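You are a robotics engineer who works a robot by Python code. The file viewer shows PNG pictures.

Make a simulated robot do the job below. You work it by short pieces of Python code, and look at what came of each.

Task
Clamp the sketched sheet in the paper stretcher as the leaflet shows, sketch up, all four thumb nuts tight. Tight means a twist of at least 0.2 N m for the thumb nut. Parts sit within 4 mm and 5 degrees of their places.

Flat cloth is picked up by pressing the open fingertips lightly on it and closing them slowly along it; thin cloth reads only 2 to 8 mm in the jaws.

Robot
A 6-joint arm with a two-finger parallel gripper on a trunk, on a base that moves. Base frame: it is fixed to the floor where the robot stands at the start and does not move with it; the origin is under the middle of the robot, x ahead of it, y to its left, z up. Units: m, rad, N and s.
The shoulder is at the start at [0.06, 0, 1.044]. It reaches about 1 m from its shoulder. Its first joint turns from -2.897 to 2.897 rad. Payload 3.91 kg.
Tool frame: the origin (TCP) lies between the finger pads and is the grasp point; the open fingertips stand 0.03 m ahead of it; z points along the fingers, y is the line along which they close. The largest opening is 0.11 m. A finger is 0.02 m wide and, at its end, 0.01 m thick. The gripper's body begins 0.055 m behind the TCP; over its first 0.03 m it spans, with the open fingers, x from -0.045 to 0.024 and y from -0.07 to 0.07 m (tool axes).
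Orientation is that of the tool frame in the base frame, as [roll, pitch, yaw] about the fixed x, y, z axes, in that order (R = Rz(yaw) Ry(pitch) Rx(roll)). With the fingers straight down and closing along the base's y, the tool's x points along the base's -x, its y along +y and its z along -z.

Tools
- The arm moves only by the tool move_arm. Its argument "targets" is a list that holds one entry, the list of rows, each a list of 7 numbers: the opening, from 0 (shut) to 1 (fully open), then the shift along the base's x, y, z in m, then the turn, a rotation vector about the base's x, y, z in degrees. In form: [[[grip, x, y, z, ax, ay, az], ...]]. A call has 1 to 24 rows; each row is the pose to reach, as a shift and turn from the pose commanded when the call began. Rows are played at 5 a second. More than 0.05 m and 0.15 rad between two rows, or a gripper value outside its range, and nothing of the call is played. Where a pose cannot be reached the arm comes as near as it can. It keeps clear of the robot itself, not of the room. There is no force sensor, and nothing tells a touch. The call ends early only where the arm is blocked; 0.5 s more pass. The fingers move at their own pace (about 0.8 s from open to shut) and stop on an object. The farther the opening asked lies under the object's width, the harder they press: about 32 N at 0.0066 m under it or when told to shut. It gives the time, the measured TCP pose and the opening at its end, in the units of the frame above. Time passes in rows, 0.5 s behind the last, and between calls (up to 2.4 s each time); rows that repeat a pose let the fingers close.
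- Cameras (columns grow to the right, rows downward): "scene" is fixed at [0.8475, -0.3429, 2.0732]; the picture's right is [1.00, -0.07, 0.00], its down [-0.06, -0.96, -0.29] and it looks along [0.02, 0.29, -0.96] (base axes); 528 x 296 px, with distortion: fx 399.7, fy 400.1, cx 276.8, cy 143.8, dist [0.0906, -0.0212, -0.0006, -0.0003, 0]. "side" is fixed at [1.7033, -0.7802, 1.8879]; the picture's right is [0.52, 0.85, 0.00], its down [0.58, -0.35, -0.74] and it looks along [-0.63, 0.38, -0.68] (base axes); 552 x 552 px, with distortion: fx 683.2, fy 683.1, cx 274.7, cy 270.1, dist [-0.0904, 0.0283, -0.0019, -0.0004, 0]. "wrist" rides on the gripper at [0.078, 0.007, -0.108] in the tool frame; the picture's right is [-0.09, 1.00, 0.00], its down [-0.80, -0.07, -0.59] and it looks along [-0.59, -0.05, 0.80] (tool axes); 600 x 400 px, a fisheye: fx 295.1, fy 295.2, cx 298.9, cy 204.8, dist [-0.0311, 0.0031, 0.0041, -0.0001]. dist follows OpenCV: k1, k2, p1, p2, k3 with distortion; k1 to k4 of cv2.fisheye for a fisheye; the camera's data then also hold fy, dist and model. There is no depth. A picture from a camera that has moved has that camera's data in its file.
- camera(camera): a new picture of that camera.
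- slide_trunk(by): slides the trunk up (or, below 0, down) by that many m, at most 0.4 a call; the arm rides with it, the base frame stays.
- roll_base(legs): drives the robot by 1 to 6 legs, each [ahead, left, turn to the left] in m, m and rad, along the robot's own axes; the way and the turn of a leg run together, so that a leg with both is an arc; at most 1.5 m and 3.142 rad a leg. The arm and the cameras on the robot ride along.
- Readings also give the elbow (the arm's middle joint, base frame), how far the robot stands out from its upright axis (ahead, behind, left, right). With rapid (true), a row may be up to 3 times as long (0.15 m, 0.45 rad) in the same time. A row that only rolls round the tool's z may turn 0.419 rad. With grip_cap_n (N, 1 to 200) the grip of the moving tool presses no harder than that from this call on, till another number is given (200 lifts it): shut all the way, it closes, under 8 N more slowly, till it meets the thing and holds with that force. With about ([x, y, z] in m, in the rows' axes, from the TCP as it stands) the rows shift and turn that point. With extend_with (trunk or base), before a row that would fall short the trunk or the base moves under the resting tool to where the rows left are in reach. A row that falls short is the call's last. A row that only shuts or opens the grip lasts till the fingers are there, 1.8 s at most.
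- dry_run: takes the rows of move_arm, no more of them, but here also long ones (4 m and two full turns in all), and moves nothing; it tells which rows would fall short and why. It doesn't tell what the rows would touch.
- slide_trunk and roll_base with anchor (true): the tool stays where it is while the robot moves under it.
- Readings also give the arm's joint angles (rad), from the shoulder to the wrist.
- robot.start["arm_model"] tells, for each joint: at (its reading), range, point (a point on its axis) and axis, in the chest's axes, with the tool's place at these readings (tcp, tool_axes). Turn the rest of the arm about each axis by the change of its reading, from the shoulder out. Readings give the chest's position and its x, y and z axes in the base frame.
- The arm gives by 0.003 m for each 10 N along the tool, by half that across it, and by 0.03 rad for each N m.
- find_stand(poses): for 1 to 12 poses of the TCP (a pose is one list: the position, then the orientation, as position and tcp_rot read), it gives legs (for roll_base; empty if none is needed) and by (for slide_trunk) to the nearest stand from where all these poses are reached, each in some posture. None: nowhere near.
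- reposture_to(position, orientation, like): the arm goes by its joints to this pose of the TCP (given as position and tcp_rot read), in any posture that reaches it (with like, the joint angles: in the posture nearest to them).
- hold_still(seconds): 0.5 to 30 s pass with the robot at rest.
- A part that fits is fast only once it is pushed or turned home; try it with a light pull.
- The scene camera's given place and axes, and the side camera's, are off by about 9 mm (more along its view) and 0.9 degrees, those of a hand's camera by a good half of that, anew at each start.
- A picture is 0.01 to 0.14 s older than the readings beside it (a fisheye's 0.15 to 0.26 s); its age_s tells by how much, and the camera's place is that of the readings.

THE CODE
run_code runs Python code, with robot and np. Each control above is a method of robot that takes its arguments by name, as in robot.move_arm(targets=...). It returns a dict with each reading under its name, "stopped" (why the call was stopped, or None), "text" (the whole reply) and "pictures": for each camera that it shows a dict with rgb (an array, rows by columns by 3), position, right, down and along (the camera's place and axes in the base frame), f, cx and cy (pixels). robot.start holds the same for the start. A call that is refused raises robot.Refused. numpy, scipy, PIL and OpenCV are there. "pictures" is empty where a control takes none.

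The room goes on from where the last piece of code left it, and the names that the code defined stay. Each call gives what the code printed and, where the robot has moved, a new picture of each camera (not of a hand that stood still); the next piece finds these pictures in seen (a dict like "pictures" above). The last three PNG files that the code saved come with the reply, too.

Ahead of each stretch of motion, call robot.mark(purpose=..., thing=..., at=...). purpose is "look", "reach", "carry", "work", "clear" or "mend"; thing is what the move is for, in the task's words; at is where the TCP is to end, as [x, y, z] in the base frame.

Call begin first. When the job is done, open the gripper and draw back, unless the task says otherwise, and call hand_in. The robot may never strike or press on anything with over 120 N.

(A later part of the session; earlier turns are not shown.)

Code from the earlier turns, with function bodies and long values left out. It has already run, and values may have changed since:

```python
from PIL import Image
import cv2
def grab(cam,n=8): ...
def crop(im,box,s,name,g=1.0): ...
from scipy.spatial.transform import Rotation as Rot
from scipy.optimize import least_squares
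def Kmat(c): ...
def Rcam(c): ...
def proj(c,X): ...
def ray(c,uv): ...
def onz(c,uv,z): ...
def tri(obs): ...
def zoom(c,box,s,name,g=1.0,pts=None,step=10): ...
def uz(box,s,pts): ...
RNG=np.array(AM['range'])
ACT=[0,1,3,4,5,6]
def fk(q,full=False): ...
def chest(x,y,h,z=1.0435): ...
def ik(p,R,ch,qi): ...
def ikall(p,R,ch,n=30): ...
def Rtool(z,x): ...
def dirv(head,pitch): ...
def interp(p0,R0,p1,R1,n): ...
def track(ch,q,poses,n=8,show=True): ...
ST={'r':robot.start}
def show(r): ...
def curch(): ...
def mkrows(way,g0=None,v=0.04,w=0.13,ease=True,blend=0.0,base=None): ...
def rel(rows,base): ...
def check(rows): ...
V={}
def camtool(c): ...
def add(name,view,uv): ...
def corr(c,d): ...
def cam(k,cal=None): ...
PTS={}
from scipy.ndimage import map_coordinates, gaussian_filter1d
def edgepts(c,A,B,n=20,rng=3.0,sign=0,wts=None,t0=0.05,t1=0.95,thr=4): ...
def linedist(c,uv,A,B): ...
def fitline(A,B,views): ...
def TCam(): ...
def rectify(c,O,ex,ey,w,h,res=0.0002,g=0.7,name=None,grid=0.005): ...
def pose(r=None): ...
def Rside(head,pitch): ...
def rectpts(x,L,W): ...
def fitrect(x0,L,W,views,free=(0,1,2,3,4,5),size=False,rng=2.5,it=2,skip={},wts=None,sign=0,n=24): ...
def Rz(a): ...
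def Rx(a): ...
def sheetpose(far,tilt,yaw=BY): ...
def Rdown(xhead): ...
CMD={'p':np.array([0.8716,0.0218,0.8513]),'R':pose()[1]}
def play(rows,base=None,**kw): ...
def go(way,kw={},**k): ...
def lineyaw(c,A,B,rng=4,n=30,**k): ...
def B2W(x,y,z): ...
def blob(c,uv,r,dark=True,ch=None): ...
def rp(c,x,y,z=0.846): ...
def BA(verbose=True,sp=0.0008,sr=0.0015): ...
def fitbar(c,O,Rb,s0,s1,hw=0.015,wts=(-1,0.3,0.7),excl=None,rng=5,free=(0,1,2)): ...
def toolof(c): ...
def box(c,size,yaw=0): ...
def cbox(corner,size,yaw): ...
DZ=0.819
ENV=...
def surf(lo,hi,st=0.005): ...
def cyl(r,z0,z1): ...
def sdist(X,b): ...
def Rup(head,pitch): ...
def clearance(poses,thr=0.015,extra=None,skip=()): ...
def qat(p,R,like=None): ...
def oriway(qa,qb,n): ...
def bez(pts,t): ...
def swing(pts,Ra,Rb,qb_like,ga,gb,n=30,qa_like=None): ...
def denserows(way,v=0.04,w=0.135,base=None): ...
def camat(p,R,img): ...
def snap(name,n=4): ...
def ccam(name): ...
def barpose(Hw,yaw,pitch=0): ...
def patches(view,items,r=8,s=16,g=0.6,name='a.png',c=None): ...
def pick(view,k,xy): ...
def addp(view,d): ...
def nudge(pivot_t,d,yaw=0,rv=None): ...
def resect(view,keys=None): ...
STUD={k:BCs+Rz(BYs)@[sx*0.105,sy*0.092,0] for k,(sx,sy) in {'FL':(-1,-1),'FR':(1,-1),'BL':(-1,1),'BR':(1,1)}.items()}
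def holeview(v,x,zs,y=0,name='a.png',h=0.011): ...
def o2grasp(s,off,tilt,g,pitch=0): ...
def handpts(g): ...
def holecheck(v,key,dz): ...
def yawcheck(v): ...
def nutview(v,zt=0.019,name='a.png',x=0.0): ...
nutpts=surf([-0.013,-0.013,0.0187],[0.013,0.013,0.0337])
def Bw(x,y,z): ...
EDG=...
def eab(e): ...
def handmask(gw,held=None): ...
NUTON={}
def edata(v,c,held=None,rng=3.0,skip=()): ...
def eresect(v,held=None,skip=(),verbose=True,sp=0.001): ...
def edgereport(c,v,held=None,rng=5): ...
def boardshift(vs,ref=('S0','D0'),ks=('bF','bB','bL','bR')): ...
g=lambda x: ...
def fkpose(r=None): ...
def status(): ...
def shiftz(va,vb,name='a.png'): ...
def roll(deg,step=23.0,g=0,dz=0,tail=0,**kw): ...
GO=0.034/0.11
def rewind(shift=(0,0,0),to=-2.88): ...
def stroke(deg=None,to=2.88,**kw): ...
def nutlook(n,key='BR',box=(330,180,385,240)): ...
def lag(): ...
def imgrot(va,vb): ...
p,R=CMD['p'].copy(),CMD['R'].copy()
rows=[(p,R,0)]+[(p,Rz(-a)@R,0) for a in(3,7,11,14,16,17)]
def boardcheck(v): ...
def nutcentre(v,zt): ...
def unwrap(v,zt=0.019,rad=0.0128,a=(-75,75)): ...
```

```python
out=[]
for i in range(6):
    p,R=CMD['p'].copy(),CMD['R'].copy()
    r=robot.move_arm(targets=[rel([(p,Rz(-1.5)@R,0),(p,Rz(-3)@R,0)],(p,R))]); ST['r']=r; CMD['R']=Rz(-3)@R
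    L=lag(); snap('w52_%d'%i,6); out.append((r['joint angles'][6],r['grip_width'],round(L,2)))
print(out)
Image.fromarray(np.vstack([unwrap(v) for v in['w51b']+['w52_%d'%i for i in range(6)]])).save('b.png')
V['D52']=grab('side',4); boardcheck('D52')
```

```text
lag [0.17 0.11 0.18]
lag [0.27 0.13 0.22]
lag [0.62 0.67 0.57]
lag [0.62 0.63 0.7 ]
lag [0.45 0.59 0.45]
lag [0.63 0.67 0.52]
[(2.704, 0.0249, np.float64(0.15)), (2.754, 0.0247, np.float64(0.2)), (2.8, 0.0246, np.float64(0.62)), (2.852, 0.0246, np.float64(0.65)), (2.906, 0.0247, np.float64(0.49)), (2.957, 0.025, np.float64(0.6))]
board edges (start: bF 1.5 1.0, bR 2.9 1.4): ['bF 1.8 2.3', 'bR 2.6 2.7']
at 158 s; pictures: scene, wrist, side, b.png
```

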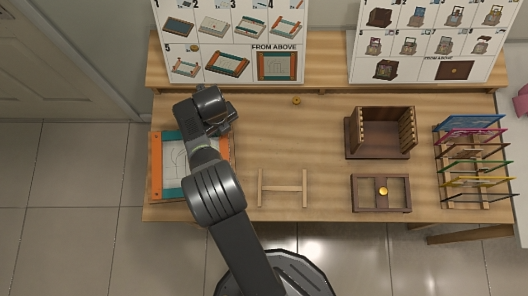

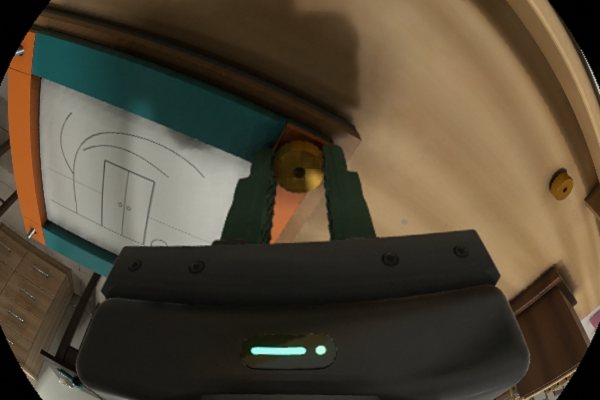

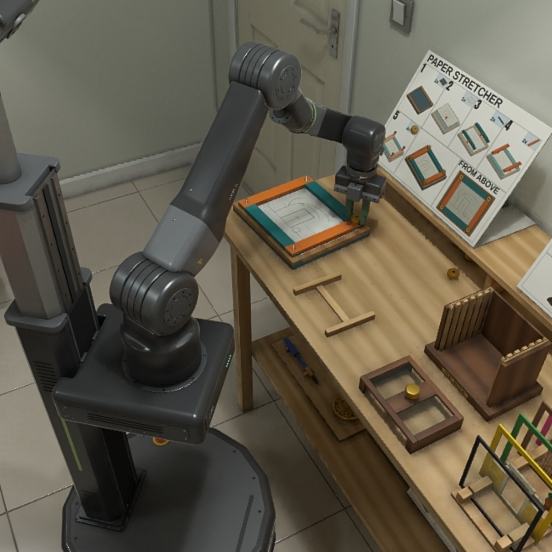

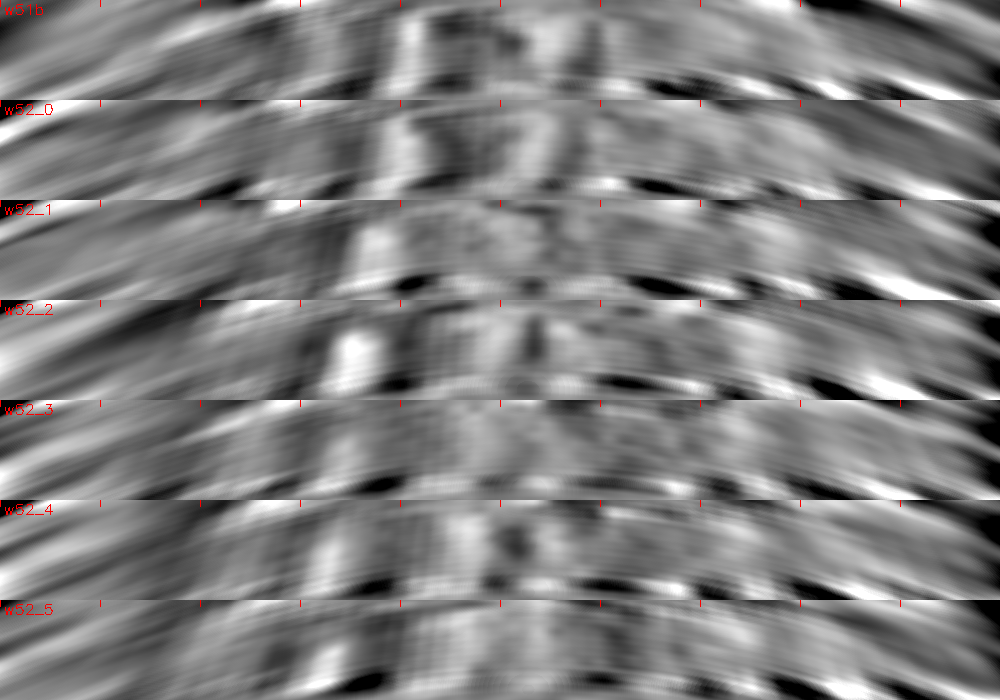

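```python
NUTON['BR']=0.872; ENV['nutBR']=box(np.r_[STUD['BR'][:2],0.8645],[0.027,0.027,0.015])
PTS['nutC']=np.array([0.905,0.243,0.834]); PTS['nutD']=np.array([0.857,0.253,0.834])
ims=[]
for v in('w2','w11','w41','w17','w10'):
    patches(v,[(k,PTS[k]) for k in('nutC','nutD')],r=20,s=6,name='a.png'); ims.append(np.array(Image.open('a.png'))[:,:480])
ims.append(np.zeros_like(ims[0]))
Image.fromarray(np.vstack([np.hstack(ims[i:i+2]) for i in(0,2,4)])).save('a.png')
```

```text
at 158 s; pictures: a.png
```

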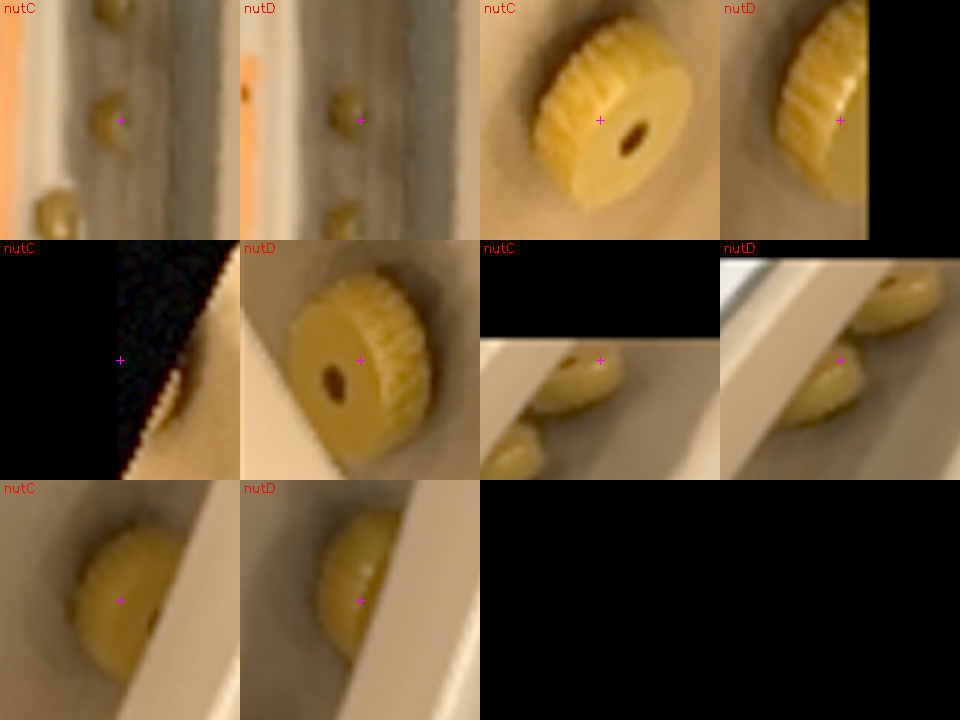

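```python
import inspect
print(CMD, ST['g'])
print(ST['r']['text'])
V['D53']=grab('side',6); V['S53']=grab('scene',6); snap('w53')
Image.fromarray(V['D53']['rgb']).resize((1104,1104),Image.BICUBIC).save('a.png')
Image.fromarray(V['w53']['rgb']).resize((1200,800),Image.BICUBIC).save('b.png')
Image.fromarray(V['S53']['rgb']).resize((1056,592),Image.BICUBIC).save('c.png')
```

```text
{'p': array([0.6899913 , 0.07181014, 0.8915    ]), 'R': array([[-0.52992056,  0.84804729,  0.        ],
       [ 0.84804729,  0.52992056,  0.        ],
       [ 0.        ,  0.        , -1.        ]])} 0
time: 158.4
position: [0.6911, 0.0709, 0.89]
tcp_rot: [3.142, 0.001, 2.141]
grip_width: 0.025
joint angles: [-1.134, 0.958, 0.0, 1.178, 0.0, 1.005, 2.957]
elbow: [0.7342, -0.2137, 1.3349]
joints allow a turn about the tool's z of: [0.0, -5.934]
trunk travel left (down, up): [-0.459, 0.081]
robot x, y, heading: [0.8172, -0.5561, 0.817]
stands out: [0.434, 0.28, 0.619, 0.28]
chest position: [0.813, -0.554, 1.0435]
chest axes: [[0.6824, 0.731, -0.0004], [-0.731, 0.6824, -0.0022], [-0.0013, 0.0018, 1.0]]
at 158 s; pictures: a.png, b.png, c.png
```

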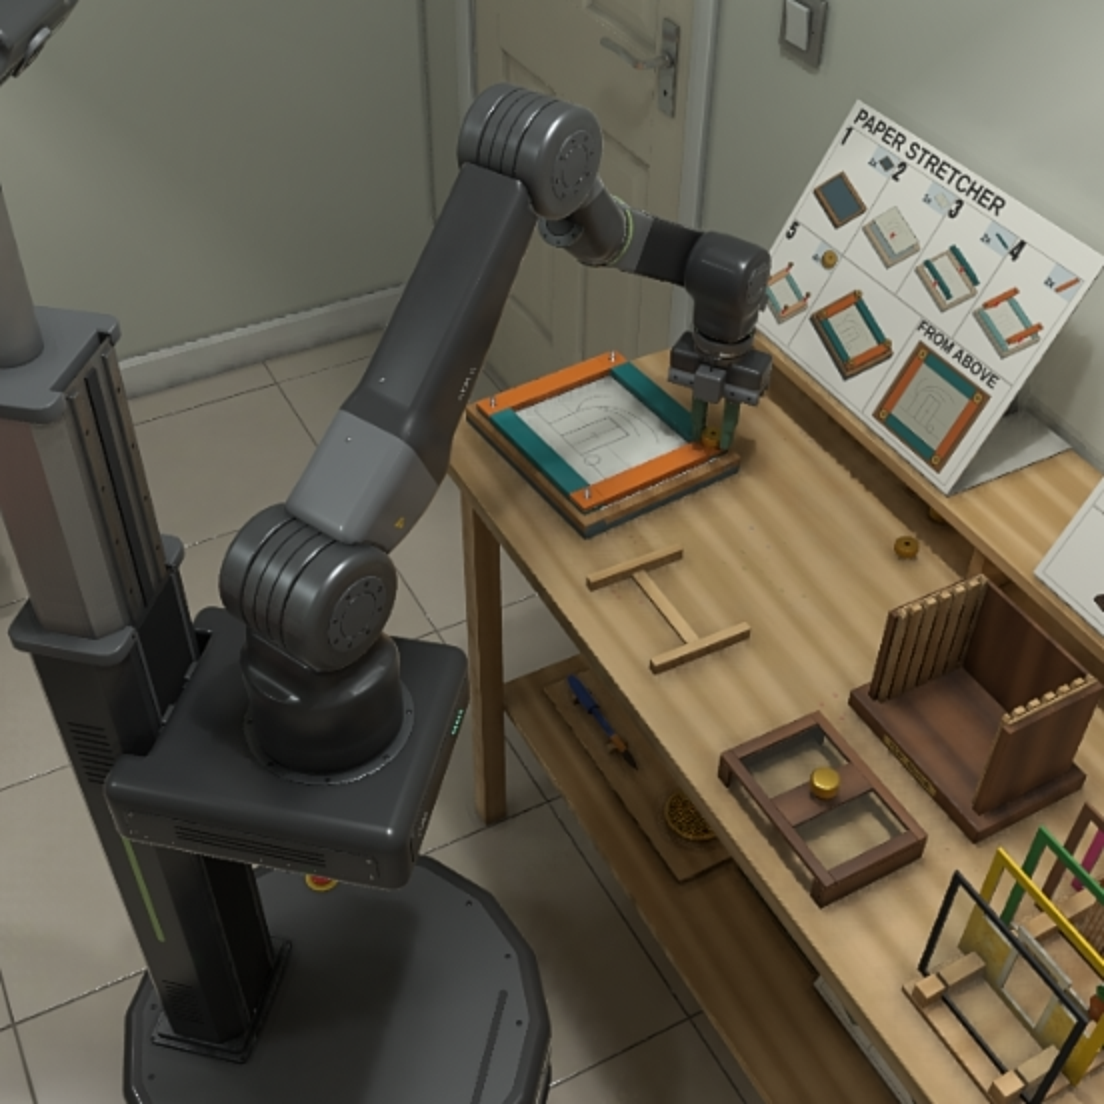

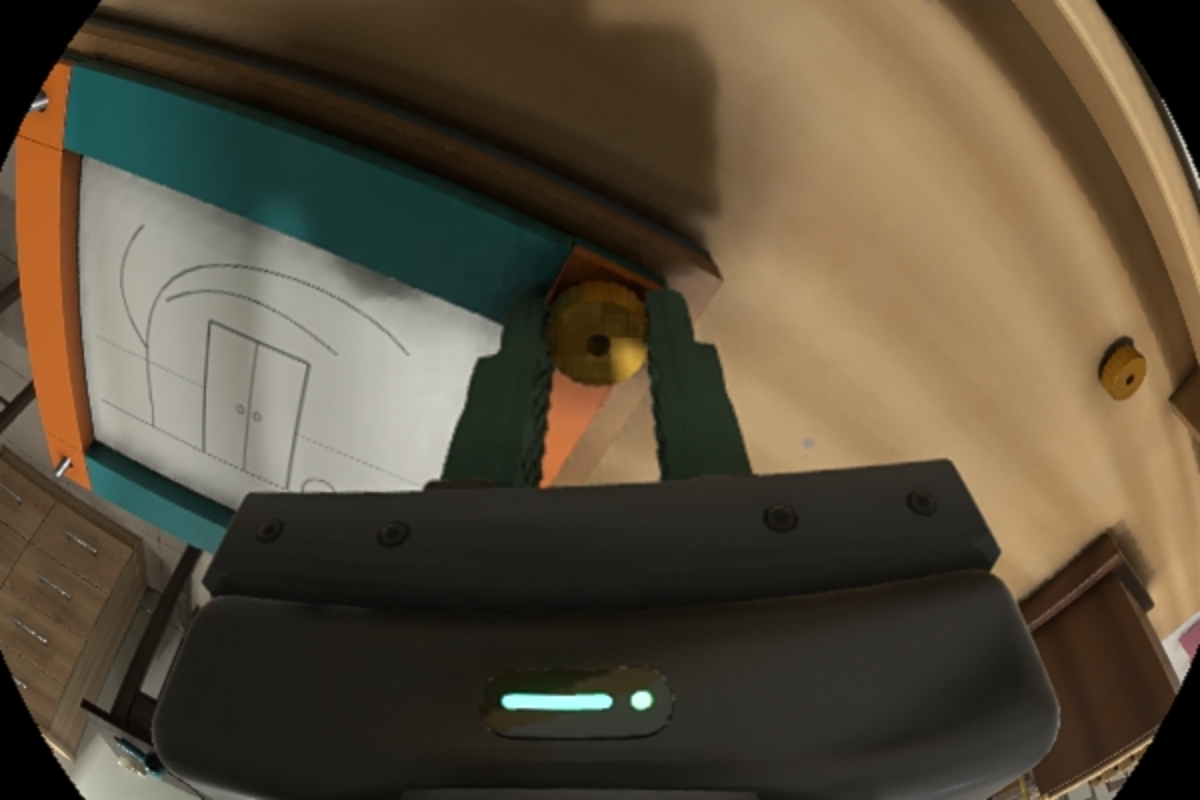

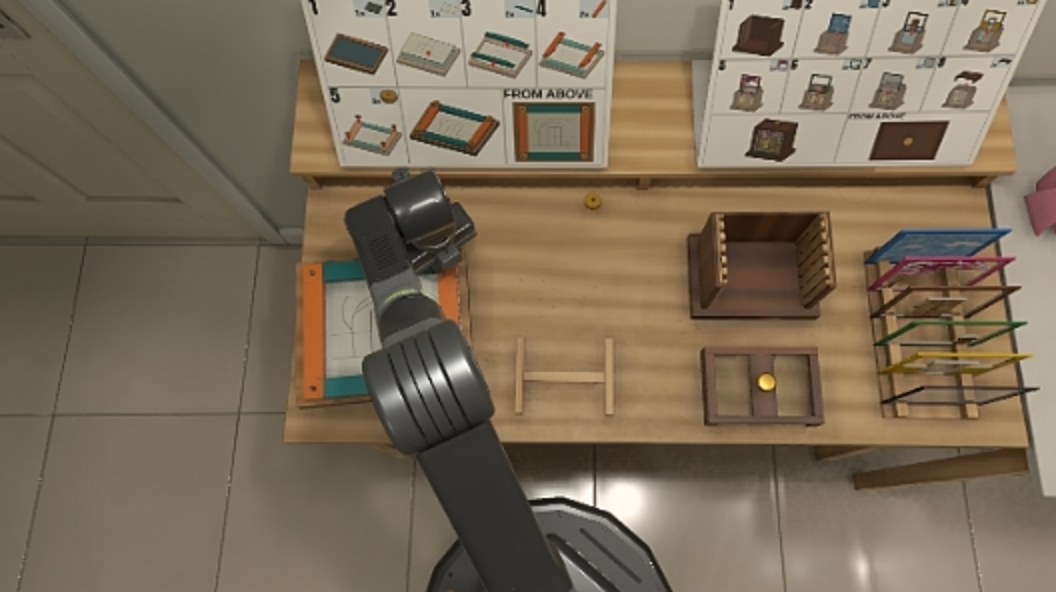

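```python
print({k:np.round(v,4) for k,v in PTS.items() if k.startswith('nut')})
print(RNG)
def gpose(nutxy,head,pitch,h=0.0115,past=0.0045,z0=DZ):
    R=Rup(head,pitch); d=dirv(head,0)
    tip=np.r_[np.array(nutxy)[:2]+past*d[:2],z0+h]
    return tip-0.03*R[:,2],R
ch=curch()
for nm,xy,hd,pt in[('B',(0.933,0.175),70,28),('C',(0.90,0.247),76,24.5),('D',(0.855,0.257),80,24.5)]:
    p,R=gpose(xy,hd,pt); print(nm,np.round(p,3)); print(ikall(p,R,ch)[:,ACT])
    print(clearance([(p,R,0.045/0.11)],0.02))
for k in('BL','FR','FL'):
    for hd in(40,60,80,100,120):
        p,R=gpose(STUD[k],hd,25,z0=0.863); s=ikall(p,R,ch)
        print(k,hd,[list(map(float,x[ACT])) for x in s if x[5]>0] if len(s) else None)
```

```text
{'nutA': array([0.7576, 0.1276, 0.8341]), 'nutB': array([0.9341, 0.1754, 0.8339]), 'nutC': array([0.905, 0.243, 0.834]), 'nutD': array([0.857, 0.253, 0.834])}
[[-2.86234  2.86234]
 [-1.46608  2.05949]
 [ 0.       0.     ]
 [ 0.03491  2.6529 ]
 [-2.86234  2.86234]
 [-2.00713  2.00713]
 [-3.00197  3.00197]]
B [0.925 0.154 0.845]
[[-0.6   1.11  1.59 -2.85  0.65 -0.14]
 [-0.83  1.08  1.43  0.77 -0.55  2.66]]
{('fing', 'desk'): 2.7, ('bump', 'desk'): 11.7}
C [0.894 0.225 0.843]
[[-0.85  1.17  1.23  0.71 -0.49  2.64]]
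{('fing', 'desk'): 2.4, ('fing', 'shelf'): 17.7, ('body', 'shelf'): 2.1, ('bump', 'desk'): 5.8}
D [0.851 0.235 0.843]
[[-0.9   1.18  1.2   0.7  -0.46  2.63]]
{('fing', 'desk'): 2.4, ('fing', 'shelf'): 17.2, ('body', 'shelf'): 2.1, ('bump', 'desk'): 5.8}
BL 40 [[-1.67, 1.32, 0.93, -1.1, 1.46, -0.86]]
BL 60 [[-1.65, 1.19, 1.27, -1.4, 1.14, -0.74]]
BL 80 [[-1.55, 1.1, 1.52, -1.88, 0.9, -0.54]]
BL 100 [[-1.38, 1.04, 1.64, -2.51, 0.74, -0.29]]
BL 120 []
FR 40 [[-1.68, 0.98, 1.97, -1.26, 1.19, -0.2]]
FR 60 [[-1.59, 0.95, 2.18, -1.78, 1.13, -0.01]]
FR 80 [[-1.36, 0.96, 2.32, -2.4, 1.24, 0.11]]
FR 100 None
FR 120 [[-0.73, 0.98, 2.25, 2.62, 1.21, -0.05]]
FL 40 [[-1.93, 1.15, 1.37, -0.94, 1.47, -0.54]]
FL 60 [[-1.94, 1.06, 1.64, -1.25, 1.24, -0.46]]
FL 80 [[-1.87, 1.0, 1.88, -1.72, 1.08, -0.29]]
FL 100 [[-1.69, 0.96, 2.03, -2.32, 1.03, -0.12]]
FL 120 []
at 158 s; pictures: none, as the robot has not moved
```

```python
pB,RB=gpose(PTS['nutB'],66,26)
GN=0.044/0.11
preB=pB-0.06*dirv(66,0)+[0,0,0.028]
qB=[x for x in ikall(preB,RB,ch) if x[5]>0]; print(qB)
p0,R0=CMD['p'].copy(),CMD['R'].copy()
up=p0+[0,0,0.035]
way=[(up,R0,GO)]+swing([up,up+[0.0,-0.01,0.07],preB+[-0.10,-0.07,0.12],preB+[-0.02,-0.04,0.04],preB],R0,RB,qB[0],GO,GN,n=40)
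rows=[(p0,R0,GO)]+denserows(way,0.05,0.30,(p0,R0))
rows=[(a,b,max(c,GO)) for a,b,c in rows]
check(rows); print(clearance(rows[2:],0.04))
for a,b,c in rows: print(np.round(a,3),np.round(b[:,2],2),round(c,2))
print(robot.dry_run(targets=[rel(rows[:24],(p0,R0))])['text'])
```

```text
[array([-0.68,  1.02,  0.  ,  1.78, -2.71,  0.81, -0.15])]
rows 20 end q [-0.68  1.02  1.78 -2.71  0.81 -0.15] err 0.0000 step 0.21 minJ6 0.81
{('fing', 'nutBR'): 35.2, ('fing', 'desk'): 30.5, ('bump', 'desk'): 36.3}
[0.69  0.072 0.892] [ 0.  0. -1.] 0.31
[0.69  0.072 0.916] [ 0.  0. -1.] 0.31
[0.692 0.069 0.94 ] [ 0.12  0.02 -0.99] 0.31
[0.698 0.066 0.952] [ 0.26  0.05 -0.96] 0.32
[0.707 0.062 0.962] [ 0.38  0.09 -0.92] 0.32
[0.72  0.059 0.968] [ 0.49  0.13 -0.86] 0.33
[0.734 0.056 0.971] [ 0.58  0.17 -0.8 ] 0.34
[0.75  0.054 0.971] [ 0.65  0.22 -0.73] 0.34
[0.766 0.053 0.969] [ 0.7   0.27 -0.66] 0.35
[0.783 0.052 0.965] [ 0.73  0.33 -0.6 ] 0.35
[0.8   0.053 0.958] [ 0.75  0.39 -0.54] 0.36
[0.816 0.055 0.951] [ 0.75  0.46 -0.48] 0.36
[0.832 0.057 0.941] [ 0.73  0.52 -0.44] 0.37
[0.846 0.061 0.931] [ 0.7   0.58 -0.41] 0.37
[0.86  0.066 0.92 ] [ 0.66  0.64 -0.39] 0.38
[0.872 0.072 0.909] [ 0.61  0.69 -0.38] 0.38
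[0.883 0.079 0.898] [ 0.55  0.74 -0.38] 0.39
[0.891 0.087 0.887] [ 0.48  0.78 -0.4 ] 0.39
[0.898 0.096 0.876] [ 0.41  0.81 -0.42] 0.4
[0.901 0.1   0.872] [ 0.37  0.82 -0.44] 0.4
would fall short: row 14, 15, 16, 17, 18 (row 14: joint 6 at its end (1 is at the shoulder); short by 0.007 m and 2.513 rad; another posture of the arm reaches the last pose; with extend_with the robot looks for a place from which the rows are in reach)
at 158 s; pictures: scene, wrist, side
```

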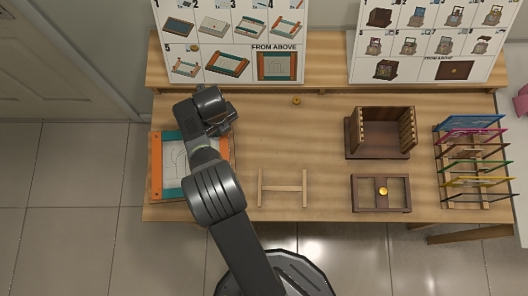

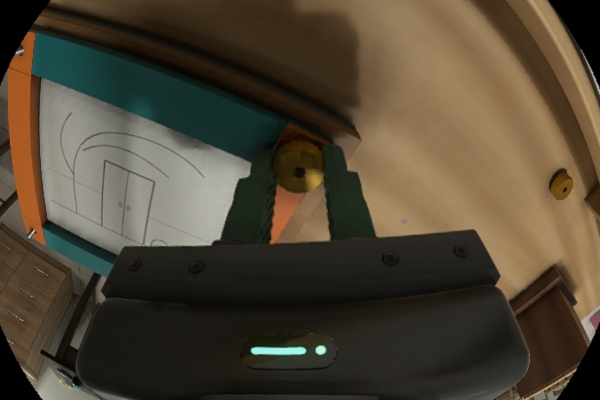

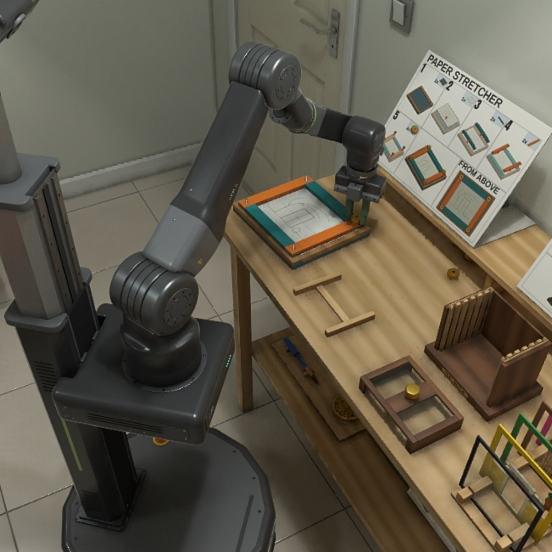

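```python
print(np.round(rel(rows,(p0,R0)),3))
```

```text
[[ 3.09000e-01  0.00000e+00  0.00000e+00  0.00000e+00  0.00000e+00
   0.00000e+00  0.00000e+00]
 [ 3.09000e-01  0.00000e+00  0.00000e+00  2.50000e-02  0.00000e+00
   0.00000e+00 -0.00000e+00]
 [ 3.14000e-01  2.00000e-03 -2.00000e-03  4.80000e-02  6.23000e-01
  -6.92900e+00  1.16550e+01]
 [ 3.19000e-01  8.00000e-03 -6.00000e-03  6.10000e-02 -4.05000e-01
  -1.53610e+01  2.64540e+01]
 [ 3.25000e-01  1.70000e-02 -9.00000e-03  7.00000e-02 -3.17900e+00
  -2.33140e+01  4.13010e+01]
 [ 3.30000e-01  3.00000e-02 -1.30000e-02  7.60000e-02 -7.65300e+00
  -3.05870e+01  5.61020e+01]
 [ 3.36000e-01  4.40000e-02 -1.60000e-02  7.90000e-02 -1.35840e+01
  -3.71010e+01  7.07800e+01]
 [ 3.41000e-01  6.00000e-02 -1.80000e-02  8.00000e-02 -2.08910e+01
  -4.27460e+01  8.52660e+01]
 [ 3.46000e-01  7.60000e-02 -1.90000e-02  7.70000e-02 -2.95060e+01
  -4.74350e+01  9.94850e+01]
 [ 3.52000e-01  9.30000e-02 -2.00000e-02  7.30000e-02 -3.93470e+01
  -5.11270e+01  1.13367e+02]
 [ 3.57000e-01  1.10000e-01 -1.90000e-02  6.70000e-02 -5.04140e+01
  -5.37550e+01  1.26812e+02]
 [ 3.62000e-01  1.26000e-01 -1.70000e-02  5.90000e-02 -6.27700e+01
  -5.52270e+01  1.39679e+02]
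 [ 3.67000e-01  1.42000e-01 -1.40000e-02  5.00000e-02 -7.64870e+01
  -5.54890e+01  1.51788e+02]
 [ 3.72000e-01  1.56000e-01 -1.00000e-02  4.00000e-02  7.78930e+01
   4.62220e+01 -1.38289e+02]
 [ 3.77000e-01  1.70000e-01 -5.00000e-03  2.90000e-02  7.73130e+01
   3.69080e+01 -1.22597e+02]
 [ 3.82000e-01  1.82000e-01  1.00000e-03  1.70000e-02  7.59140e+01
   2.83380e+01 -1.06740e+02]
 [ 3.87000e-01  1.93000e-01  7.00000e-03  6.00000e-03  7.38100e+01
   2.05470e+01 -9.07130e+01]
 [ 3.92000e-01  2.01000e-01  1.50000e-02 -5.00000e-03  7.11160e+01
   1.35590e+01 -7.45120e+01]
 [ 3.97000e-01  2.08000e-01  2.40000e-02 -1.50000e-02  6.79460e+01
   7.39600e+00 -5.81320e+01]
 [ 4.00000e-01  2.11000e-01  2.80000e-02 -2.00000e-02  6.62210e+01
   4.63100e+00 -4.98740e+01]]
at 158 s; pictures: none, as the robot has not moved
```

```python
def relu(rows,base):
    o=np.array(rel(rows,base)); prev=np.zeros(3)
    for r_ in o:
        v=r_[4:].copy(); n=np.linalg.norm(v)
        if n>1e-6:
            alt=v*(n-360)/n
            if np.linalg.norm(alt-prev)<np.linalg.norm(v-prev): r_[4:]=alt
        prev=r_[4:].copy()
    return o.tolist()
rows=[(p0,R0,GO),(p0+[0,0,0.012],R0,GO)]+denserows([(up,R0,GO)]+way[1:],0.05,0.28,(p0+[0,0,0.012],R0))
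rows=[(a,b,max(c,GO)) for a,b,c in rows]; rows.append(rows[-1])
check(rows); print(clearance(rows[3:],0.04))
d=robot.dry_run(targets=[relu(rows,(p0,R0))]); print(d['text'])
```

```text
rows 23 end q [-0.68  1.02  1.78 -2.71  0.81 -0.15] err 0.0000 step 0.20 minJ6 0.81
{('fing', 'nutBR'): 36.9, ('fing', 'desk'): 30.5, ('bump', 'desk'): 36.3}
every row is in reach
at 158 s; pictures: scene, wrist, side
```

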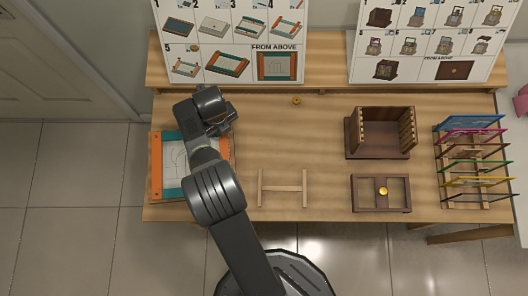

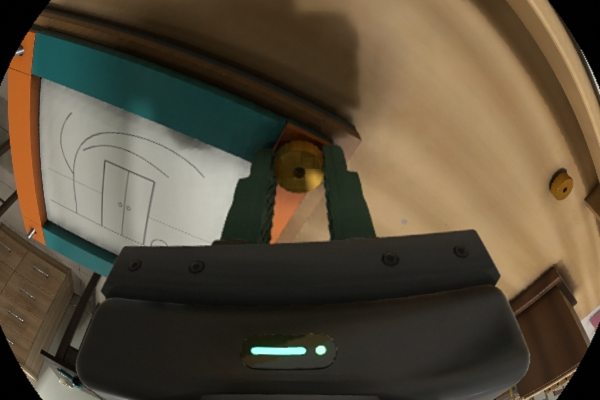

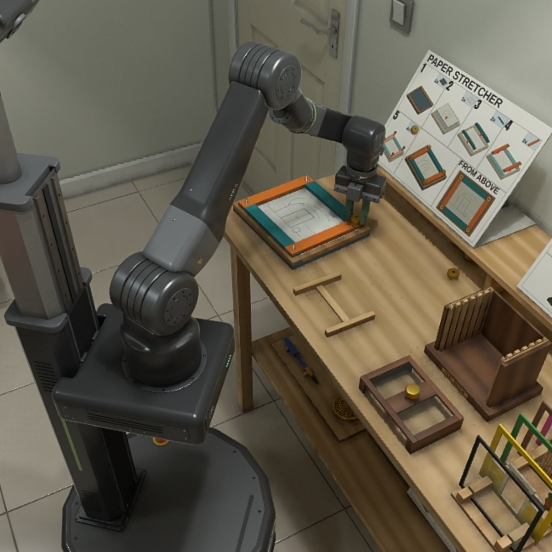

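```python
robot.mark(purpose='clear',thing='thumb nut',at=[float(x) for x in p0+[0,0,0.025]])
play([(p0,R0,GO),(p0+[0,0,0.010],R0,GO),(p0+[0,0,0.028],R0,GO)])
rows=denserows([(up,R0,GO)]+way[1:],0.05,0.28,(CMD['p'],CMD['R'])); rows.append(rows[-1])
if check(rows)<1e-3:
    robot.mark(purpose='reach',thing='thumb nut',at=[float(x) for x in pB])
    play(rows,rapid=True)
    snap('w54'); V['D54']=grab('side',4)
    zoom(V['w54'],(100,20,500,280),3,'a.png',0.6,pts=proj(cam('w54'),[PTS[k] for k in('nutB','nutC','nutD')]),step=20)
```

```text
{'stopped': None, 'time': 159.9, 'position': [0.6903, 0.0702, 0.917], 'tcp_rot': [-3.142, 0.001, 2.129], 'grip_width': 0.034, 'joint angles': [-1.133, 0.92, 0.0, 1.164, 0.0, 1.058, 2.965], 'robot x, y, heading': [0.8172, -0.5561, 0.817]}
miss cam [ 0.65  0.87 -1.74 -0.02 -0.06  0.01] reading [ 0.3 -1.6 -2.5]
rows 21 end q [-0.68  1.02  1.78 -2.71  0.81 -0.15] err 0.0000 step 0.19 minJ6 0.81
{'stopped': None, 'time': 165.2, 'position': [0.9015, 0.0994, 0.8705], 'tcp_rot': [-3.135, -1.115, 1.145], 'grip_width': 0.0441, 'joint angles': [-0.682, 1.026, 0.0, 1.78, -2.704, 0.806, -0.15], 'robot x, y, heading': [0.8172, -0.5561, 0.817]}
miss cam [-0.17 -0.15 -0.38 -0.07  0.16  0.09] reading [ 1.  -0.6 -1.2]
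at 165 s; pictures: scene, wrist, side, a.png
```

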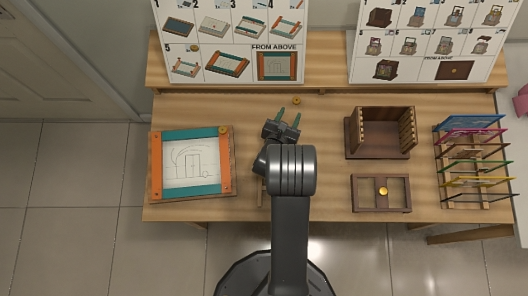

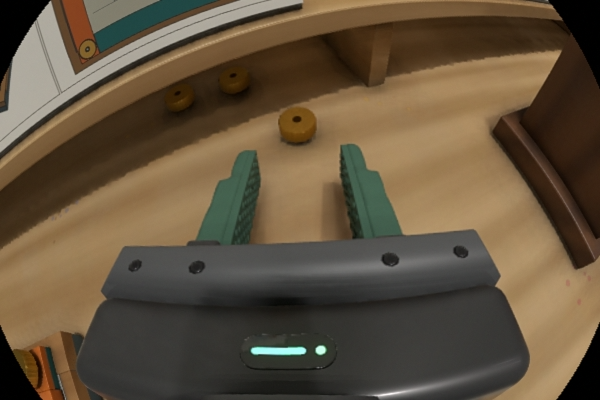

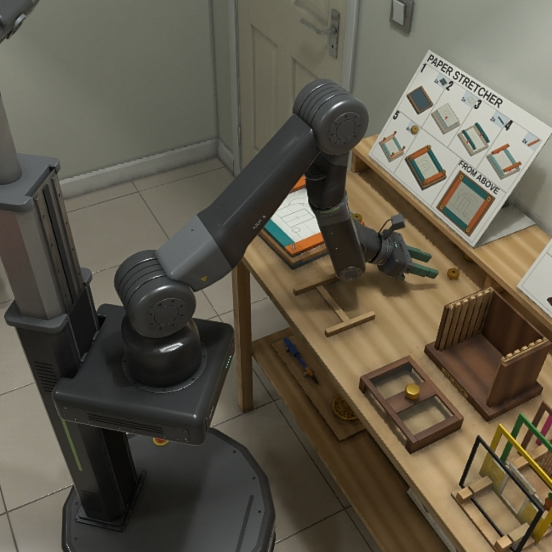

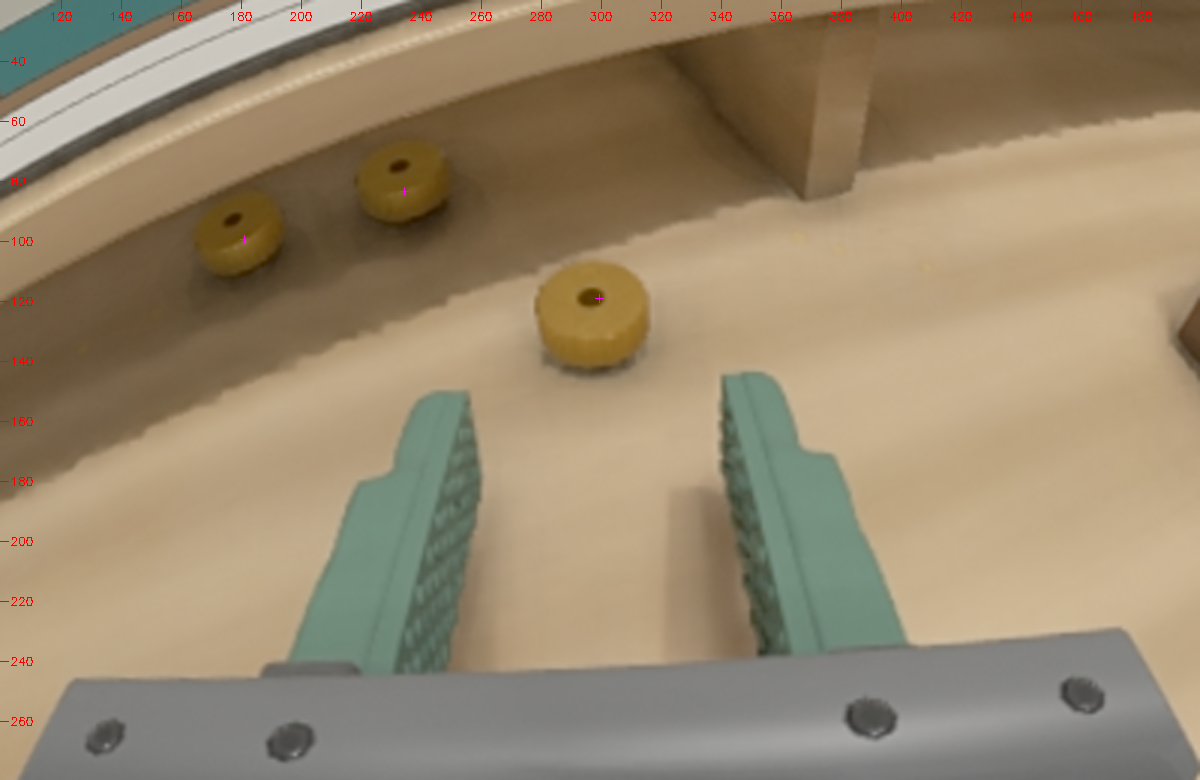

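```python
UV={}
for k,u in(('nutB',(296.5,118.5)),('nutC',(232.8,75)),('nutD',(177.2,93))):
    b_=blob(V['w54'],u,5 if k=='nutB' else 4); UV[k]=b_
    print(k,np.round(b_,2),'cam',np.round(onz(cam('w54'),b_,0.834)[0],4),'ccam',np.round(onz(ccam('w54'),b_,0.834)[0],4))
V['S54']=grab('scene',8)
c=cam('w54')
sx=np.linspace(0.78,1.0,12); sy=0.2105+(sx-0.55)*(0.186-0.2105)/0.4
pts=np.vstack([proj(c,np.c_[sx,sy,np.full(12,z)]) for z in(0.890,0.907)])
zoom(V['w54'],(60,0,400,160),4,'a.png',0.6,pts=pts,step=20)
patches('w11',[(k,onz(c,UV[k],0.834)[0]) for k in UV],r=20,s=6,name='b.png'); o1=np.array(Image.open('b.png'))
patches('w17',[(k,onz(c,UV[k],0.834)[0]) for k in UV],r=20,s=6,name='b.png'); o2=np.array(Image.open('b.png'))
patches('w41',[(k,onz(c,UV[k],0.834)[0]) for k in UV],r=20,s=6,name='b.png'); o3=np.array(Image.open('b.png'))
Image.fromarray(np.vstack([o1,o2,o3])).save('b.png')
zoom(V['D54'],(320,190,480,300),7,'c.png',0.7)
```

```text
nutB [296.46 118.79] cam [0.9322 0.1764 0.834 ] ccam [0.9325 0.1769 0.834 ]
nutC [232.59  74.97] cam [0.9071 0.2558 0.834 ] ccam [0.9074 0.2564 0.834 ]
nutD [177.02  92.85] cam [0.8551 0.2652 0.834 ] ccam [0.8552 0.2659 0.834 ]
at 165 s; pictures: a.png, b.png, c.png
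```

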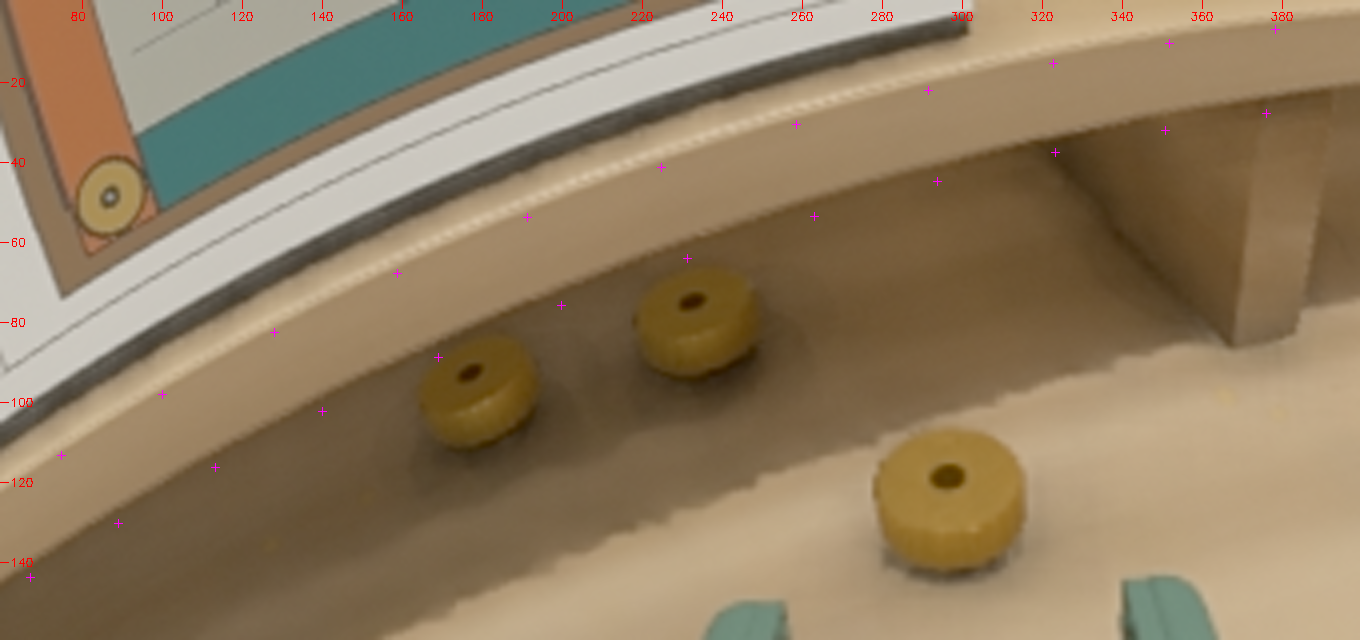

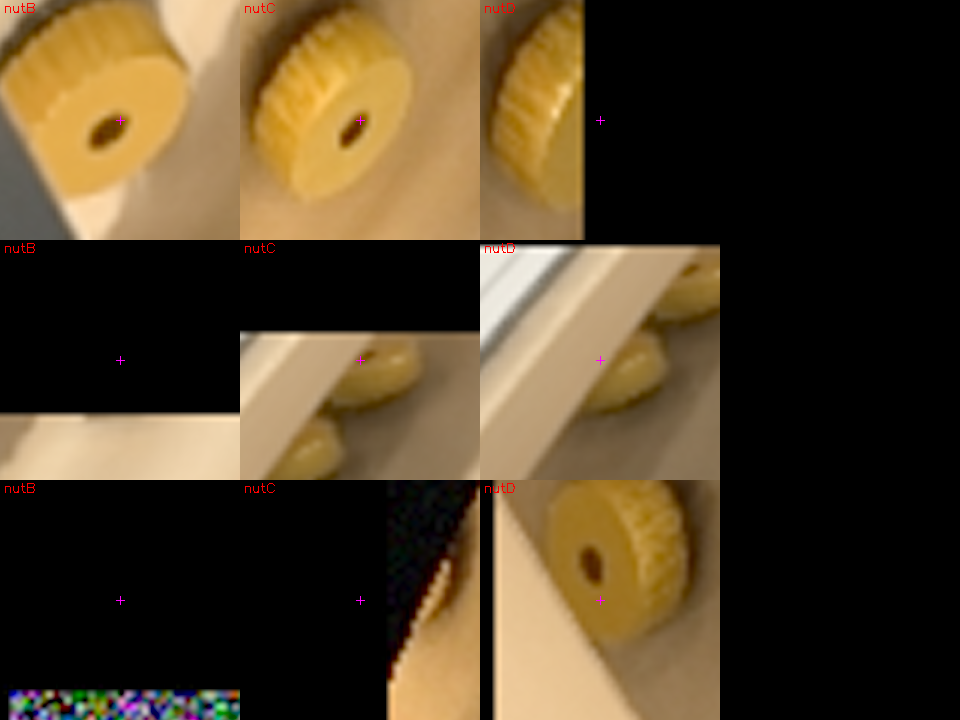

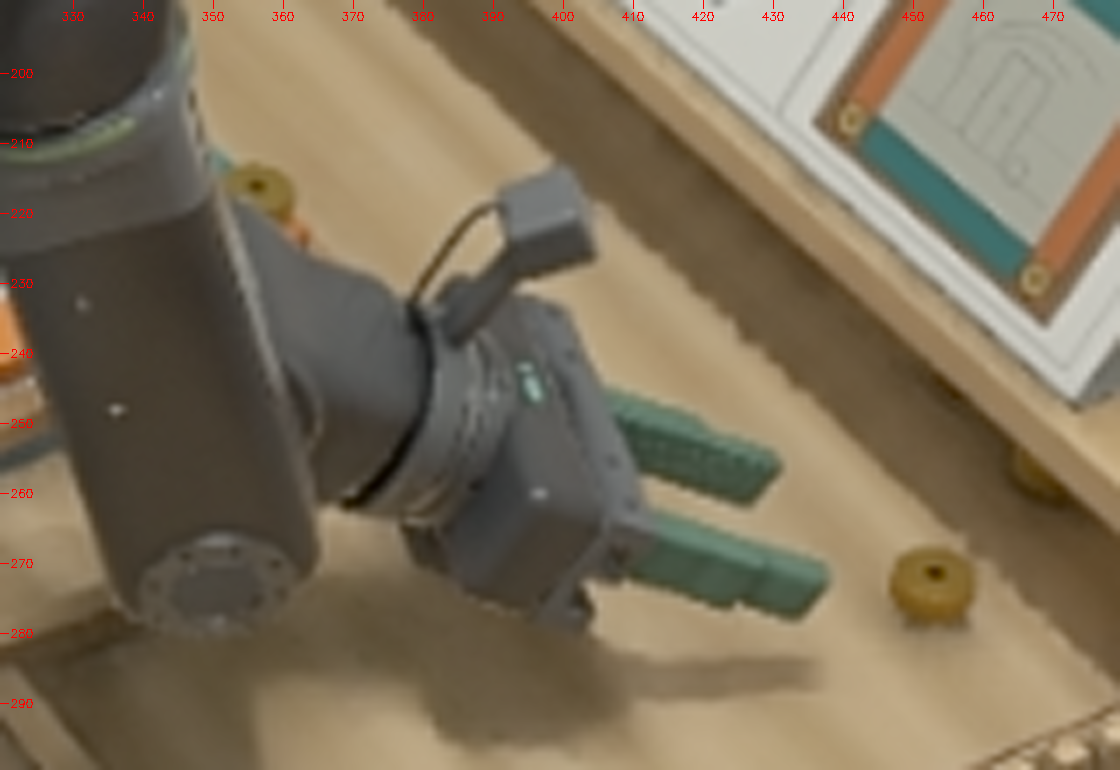

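```python
am=robot.start['arm_model']; print(am)
for k in V:
    if k[0]=='w' and 'tp' in V[k]: 
        c=cam(k); print(k,np.round(c['position'],3),np.round(c['along'],2),end=' | ')
```

```text
{'at': [1.04039, 0.35413, 0.0, 1.43257, 0.0, 1.3549, -1.04039], 'range': [[-2.86234, 2.86234], [-1.46608, 2.05949], [0.0, 0.0], [0.03491, 2.6529], [-2.86234, 2.86234], [-2.00713, 2.00713], [-3.00197, 3.00197]], 'point': [[0.0599, 0.001, -0.1799], [0.0599, 0.0012, 0.0001], [0.0825, -0.0372, 0.1212], [0.1116, -0.0865, 0.4209], [0.1631, -0.1744, 0.3475], [0.2279, -0.4136, 0.2953], [0.2279, -0.4137, 0.2253]], 'axis': [[0.0001, -0.0012, -1.0], [0.8626, 0.5058, -0.0005], [0.0, 0.0, 0.0], [0.8626, 0.5058, -0.0005], [0.4941, -0.8428, -0.2133], [0.8626, 0.5059, -0.0006], [0.0, -0.0012, -1.0]], 'slides': [False, False, False, False, False, False, False], 'tcp': [0.2279, -0.4139, 0.0903], 'tool_axes': [[-1.0, 0.0001, 0.0], [0.0001, 1.0, -0.0012], [0.0, -0.0012, -1.0]]}
w0 [ 0.153 -0.408  1.245] [ 0.6  -0.05 -0.8 ] | w1 [ 0.787 -0.778  1.245] [ 0.45  0.41 -0.8 ] | w2 [ 0.724 -0.496  1.049] [ 0.58  0.69 -0.42] | w3 [ 0.777 -0.41   0.858] [ 0.66  0.75 -0.05] | w4 [ 0.774 -0.355  0.843] [ 0.66  0.75 -0.05] | w5 [ 0.776 -0.316  0.846] [ 0.67  0.74 -0.05] | w6 [ 0.521 -0.23   0.946] [ 0.58  0.79 -0.2 ] | w7 [ 0.517 -0.232  0.912] [ 0.58  0.79 -0.2 ] | w8 [ 0.517 -0.215  0.936] [ 0.59  0.69 -0.41] | w9 [ 0.517 -0.238  1.005] [ 0.59  0.6  -0.54] | w10 [0.784 0.024 1.049] [ 0.61 -0.02 -0.79] | w11 [0.793 0.026 0.962] [ 0.6  -0.02 -0.8 ] | w12 [ 0.481 -0.111  1.02 ] [ 0.6  -0.02 -0.8 ] | w13 [ 0.481 -0.115  1.012] [ 0.61 -0.02 -0.79] | w14 [ 0.48  -0.115  0.988] [ 0.61 -0.02 -0.8 ] | w15 [0.435 0.139 0.991] [ 0.37  0.24 -0.9 ] | w16 [0.45  0.163 0.963] [ 0.37  0.23 -0.9 ] | w17 [0.426 0.059 1.025] [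 0.44  0.06 -0.9 ] | w18 [0.424 0.058 1.014] [ 0.43  0.06 -0.9 ] | w19 [0.425 0.057 0.989] [ 0.43  0.06 -0.9 ] | w20 [0.583 0.031 1.066] [-0.59  0.15 -0.8 ] | w21 [1.004 0.08  1.068] [-0.59  0.15 -0.8 ] | w22 [1.012 0.074 0.963] [-0.58  0.16 -0.8 ] | w23 [ 0.48  -0.128  1.011] [ 0.03  0.6  -0.8 ] | w24 [ 0.483 -0.129  0.991] [ 0.03  0.61 -0.79] | w25 [ 0.482 -0.128  0.991] [ 0.03  0.61 -0.79] | w26 [ 0.482 -0.126  0.99 ] [ 0.02  0.6  -0.8 ] | w27 [ 0.499 -0.128  1.048] [ 0.05  0.6  -0.8 ] | w28 [ 1.266 -0.163  1.046] [ 0.18  0.59 -0.79] | w29 [ 1.272 -0.149  0.964] [ 0.18  0.59 -0.79] | w30 [ 0.678 -0.136  1.012] [ 0.11  0.61 -0.79] | w31 [ 0.679 -0.133  1.004] [ 0.11  0.61 -0.78] | w32 [ 0.678 -0.134  1.005] [ 0.11  0.61 -0.78] | w33 [ 0.692 -0.135  1.005] [ 0.03  0.61 -0.79] | w34 [ 0.691 -0.133  1.001] [ 0.03  0.61 -0.79] | w35 [ 0.693 -0.134  0.987] [ 0.03  0.61 -0.79] | w36 [0.834 0.114 1.005] [-0.6  0.1 -0.8] | w37 [0.833 0.115 0.964] [-0.6  0.1 -0.8] | w38 [0.7   0.149 1.017] [-0.06 -0.61 -0.79] | w39 [0.698 0.15  1.008] [-0.06 -0.61 -0.79] | w40 [0.698 0.15  1.006] [-0.06 -0.61 -0.79] | w41 [0.757 0.032 1.006] [-0.52  0.31 -0.8 ] | w42 [0.625 0.028 1.006] [ 0.5   0.34 -0.8 ] | w43 [0.648 0.139 1.005] [ 0.32 -0.51 -0.8 ] | w44 [0.686 0.149 1.003] [ 0.03 -0.61 -0.79] | w45 [0.648 0.137 1.003] [ 0.32 -0.51 -0.8 ] | w46 [0.648 0.137 1.001] [ 0.32 -0.51 -0.8 ] | w46b [0.648 0.137 1.001] [ 0.32 -0.51 -0.8 ] | w47 [0.648 0.139 1.001] [ 0.33 -0.51 -0.8 ] | w48 [0.648 0.137 1.003] [ 0.32 -0.51 -0.8 ] | w49 [0.648 0.139 1.003] [ 0.32 -0.51 -0.8 ] | w49b [0.648 0.139 1.003] [ 0.32 -0.51 -0.8 ] | w50 [0.652 0.142 1.003] [ 0.29 -0.53 -0.8 ] | w51 [0.633 0.126 1.003] [ 0.43 -0.43 -0.79] | w51b [0.633 0.126 1.003] [ 0.43 -0.43 -0.79] | w52_0 [0.636 0.13  1.001] [ 0.41 -0.45 -0.79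] | w52_1 [0.64  0.132 1.002] [ 0.39 -0.47 -0.79] | w52_2 [0.641 0.135 1.002] [ 0.37 -0.48 -0.79] | w52_3 [0.646 0.138 1.002] [ 0.34 -0.51 -0.79] | w52_4 [0.649 0.14  1.   ] [ 0.31 -0.53 -0.79] | w52_5 [0.654 0.141 1.003] [ 0.28 -0.53 -0.8 ] | w53 [0.654 0.141 1.003] [ 0.28 -0.53 -0.8 ] | w54 [0.88  0.038 0.99 ] [ 0.14  0.43 -0.89] |
at 165 s; pictures: none, as the robot has not moved
```

```python
def shelfpts(c,dy=0,zs=(0.890,0.907),x=(0.6,1.0),n=9):
    sx=np.linspace(*x,n); sy=0.2105+(sx-0.55)*(0.186-0.2105)/0.4+dy
    return np.vstack([proj(c,np.c_[sx,sy,np.full(n,z)]) for z in zs])
ims=[]
for v in('w3','w5','w7','w41','w11','w22'):
    c=cam(v); P=shelfpts(c); ok=(P[:,0]>0)&(P[:,0]<600)&(P[:,1]>0)&(P[:,1]<400)
    print(v,np.round(P[ok].min(0)),np.round(P[ok].max(0)))
    zoom(V[v],(0,0,600,400),1,'a.png',0.6,pts=P,step=50); ims.append(np.array(Image.open('a.png')))
Image.fromarray(np.vstack([np.hstack(ims[i:i+2]) for i in(0,2,4)])).save('a.png')
```

```text
w3 [318.   4.] [331.  96.]
w5 [327.   4.] [341. 112.]
w7 [344.  75.] [360. 275.]
w41 [ 17. 150.] [216. 350.]
w11 [496. 268.] [582. 365.]
w22 [ 19. 174.] [245. 398.]
at 165 s; pictures: a.png
```

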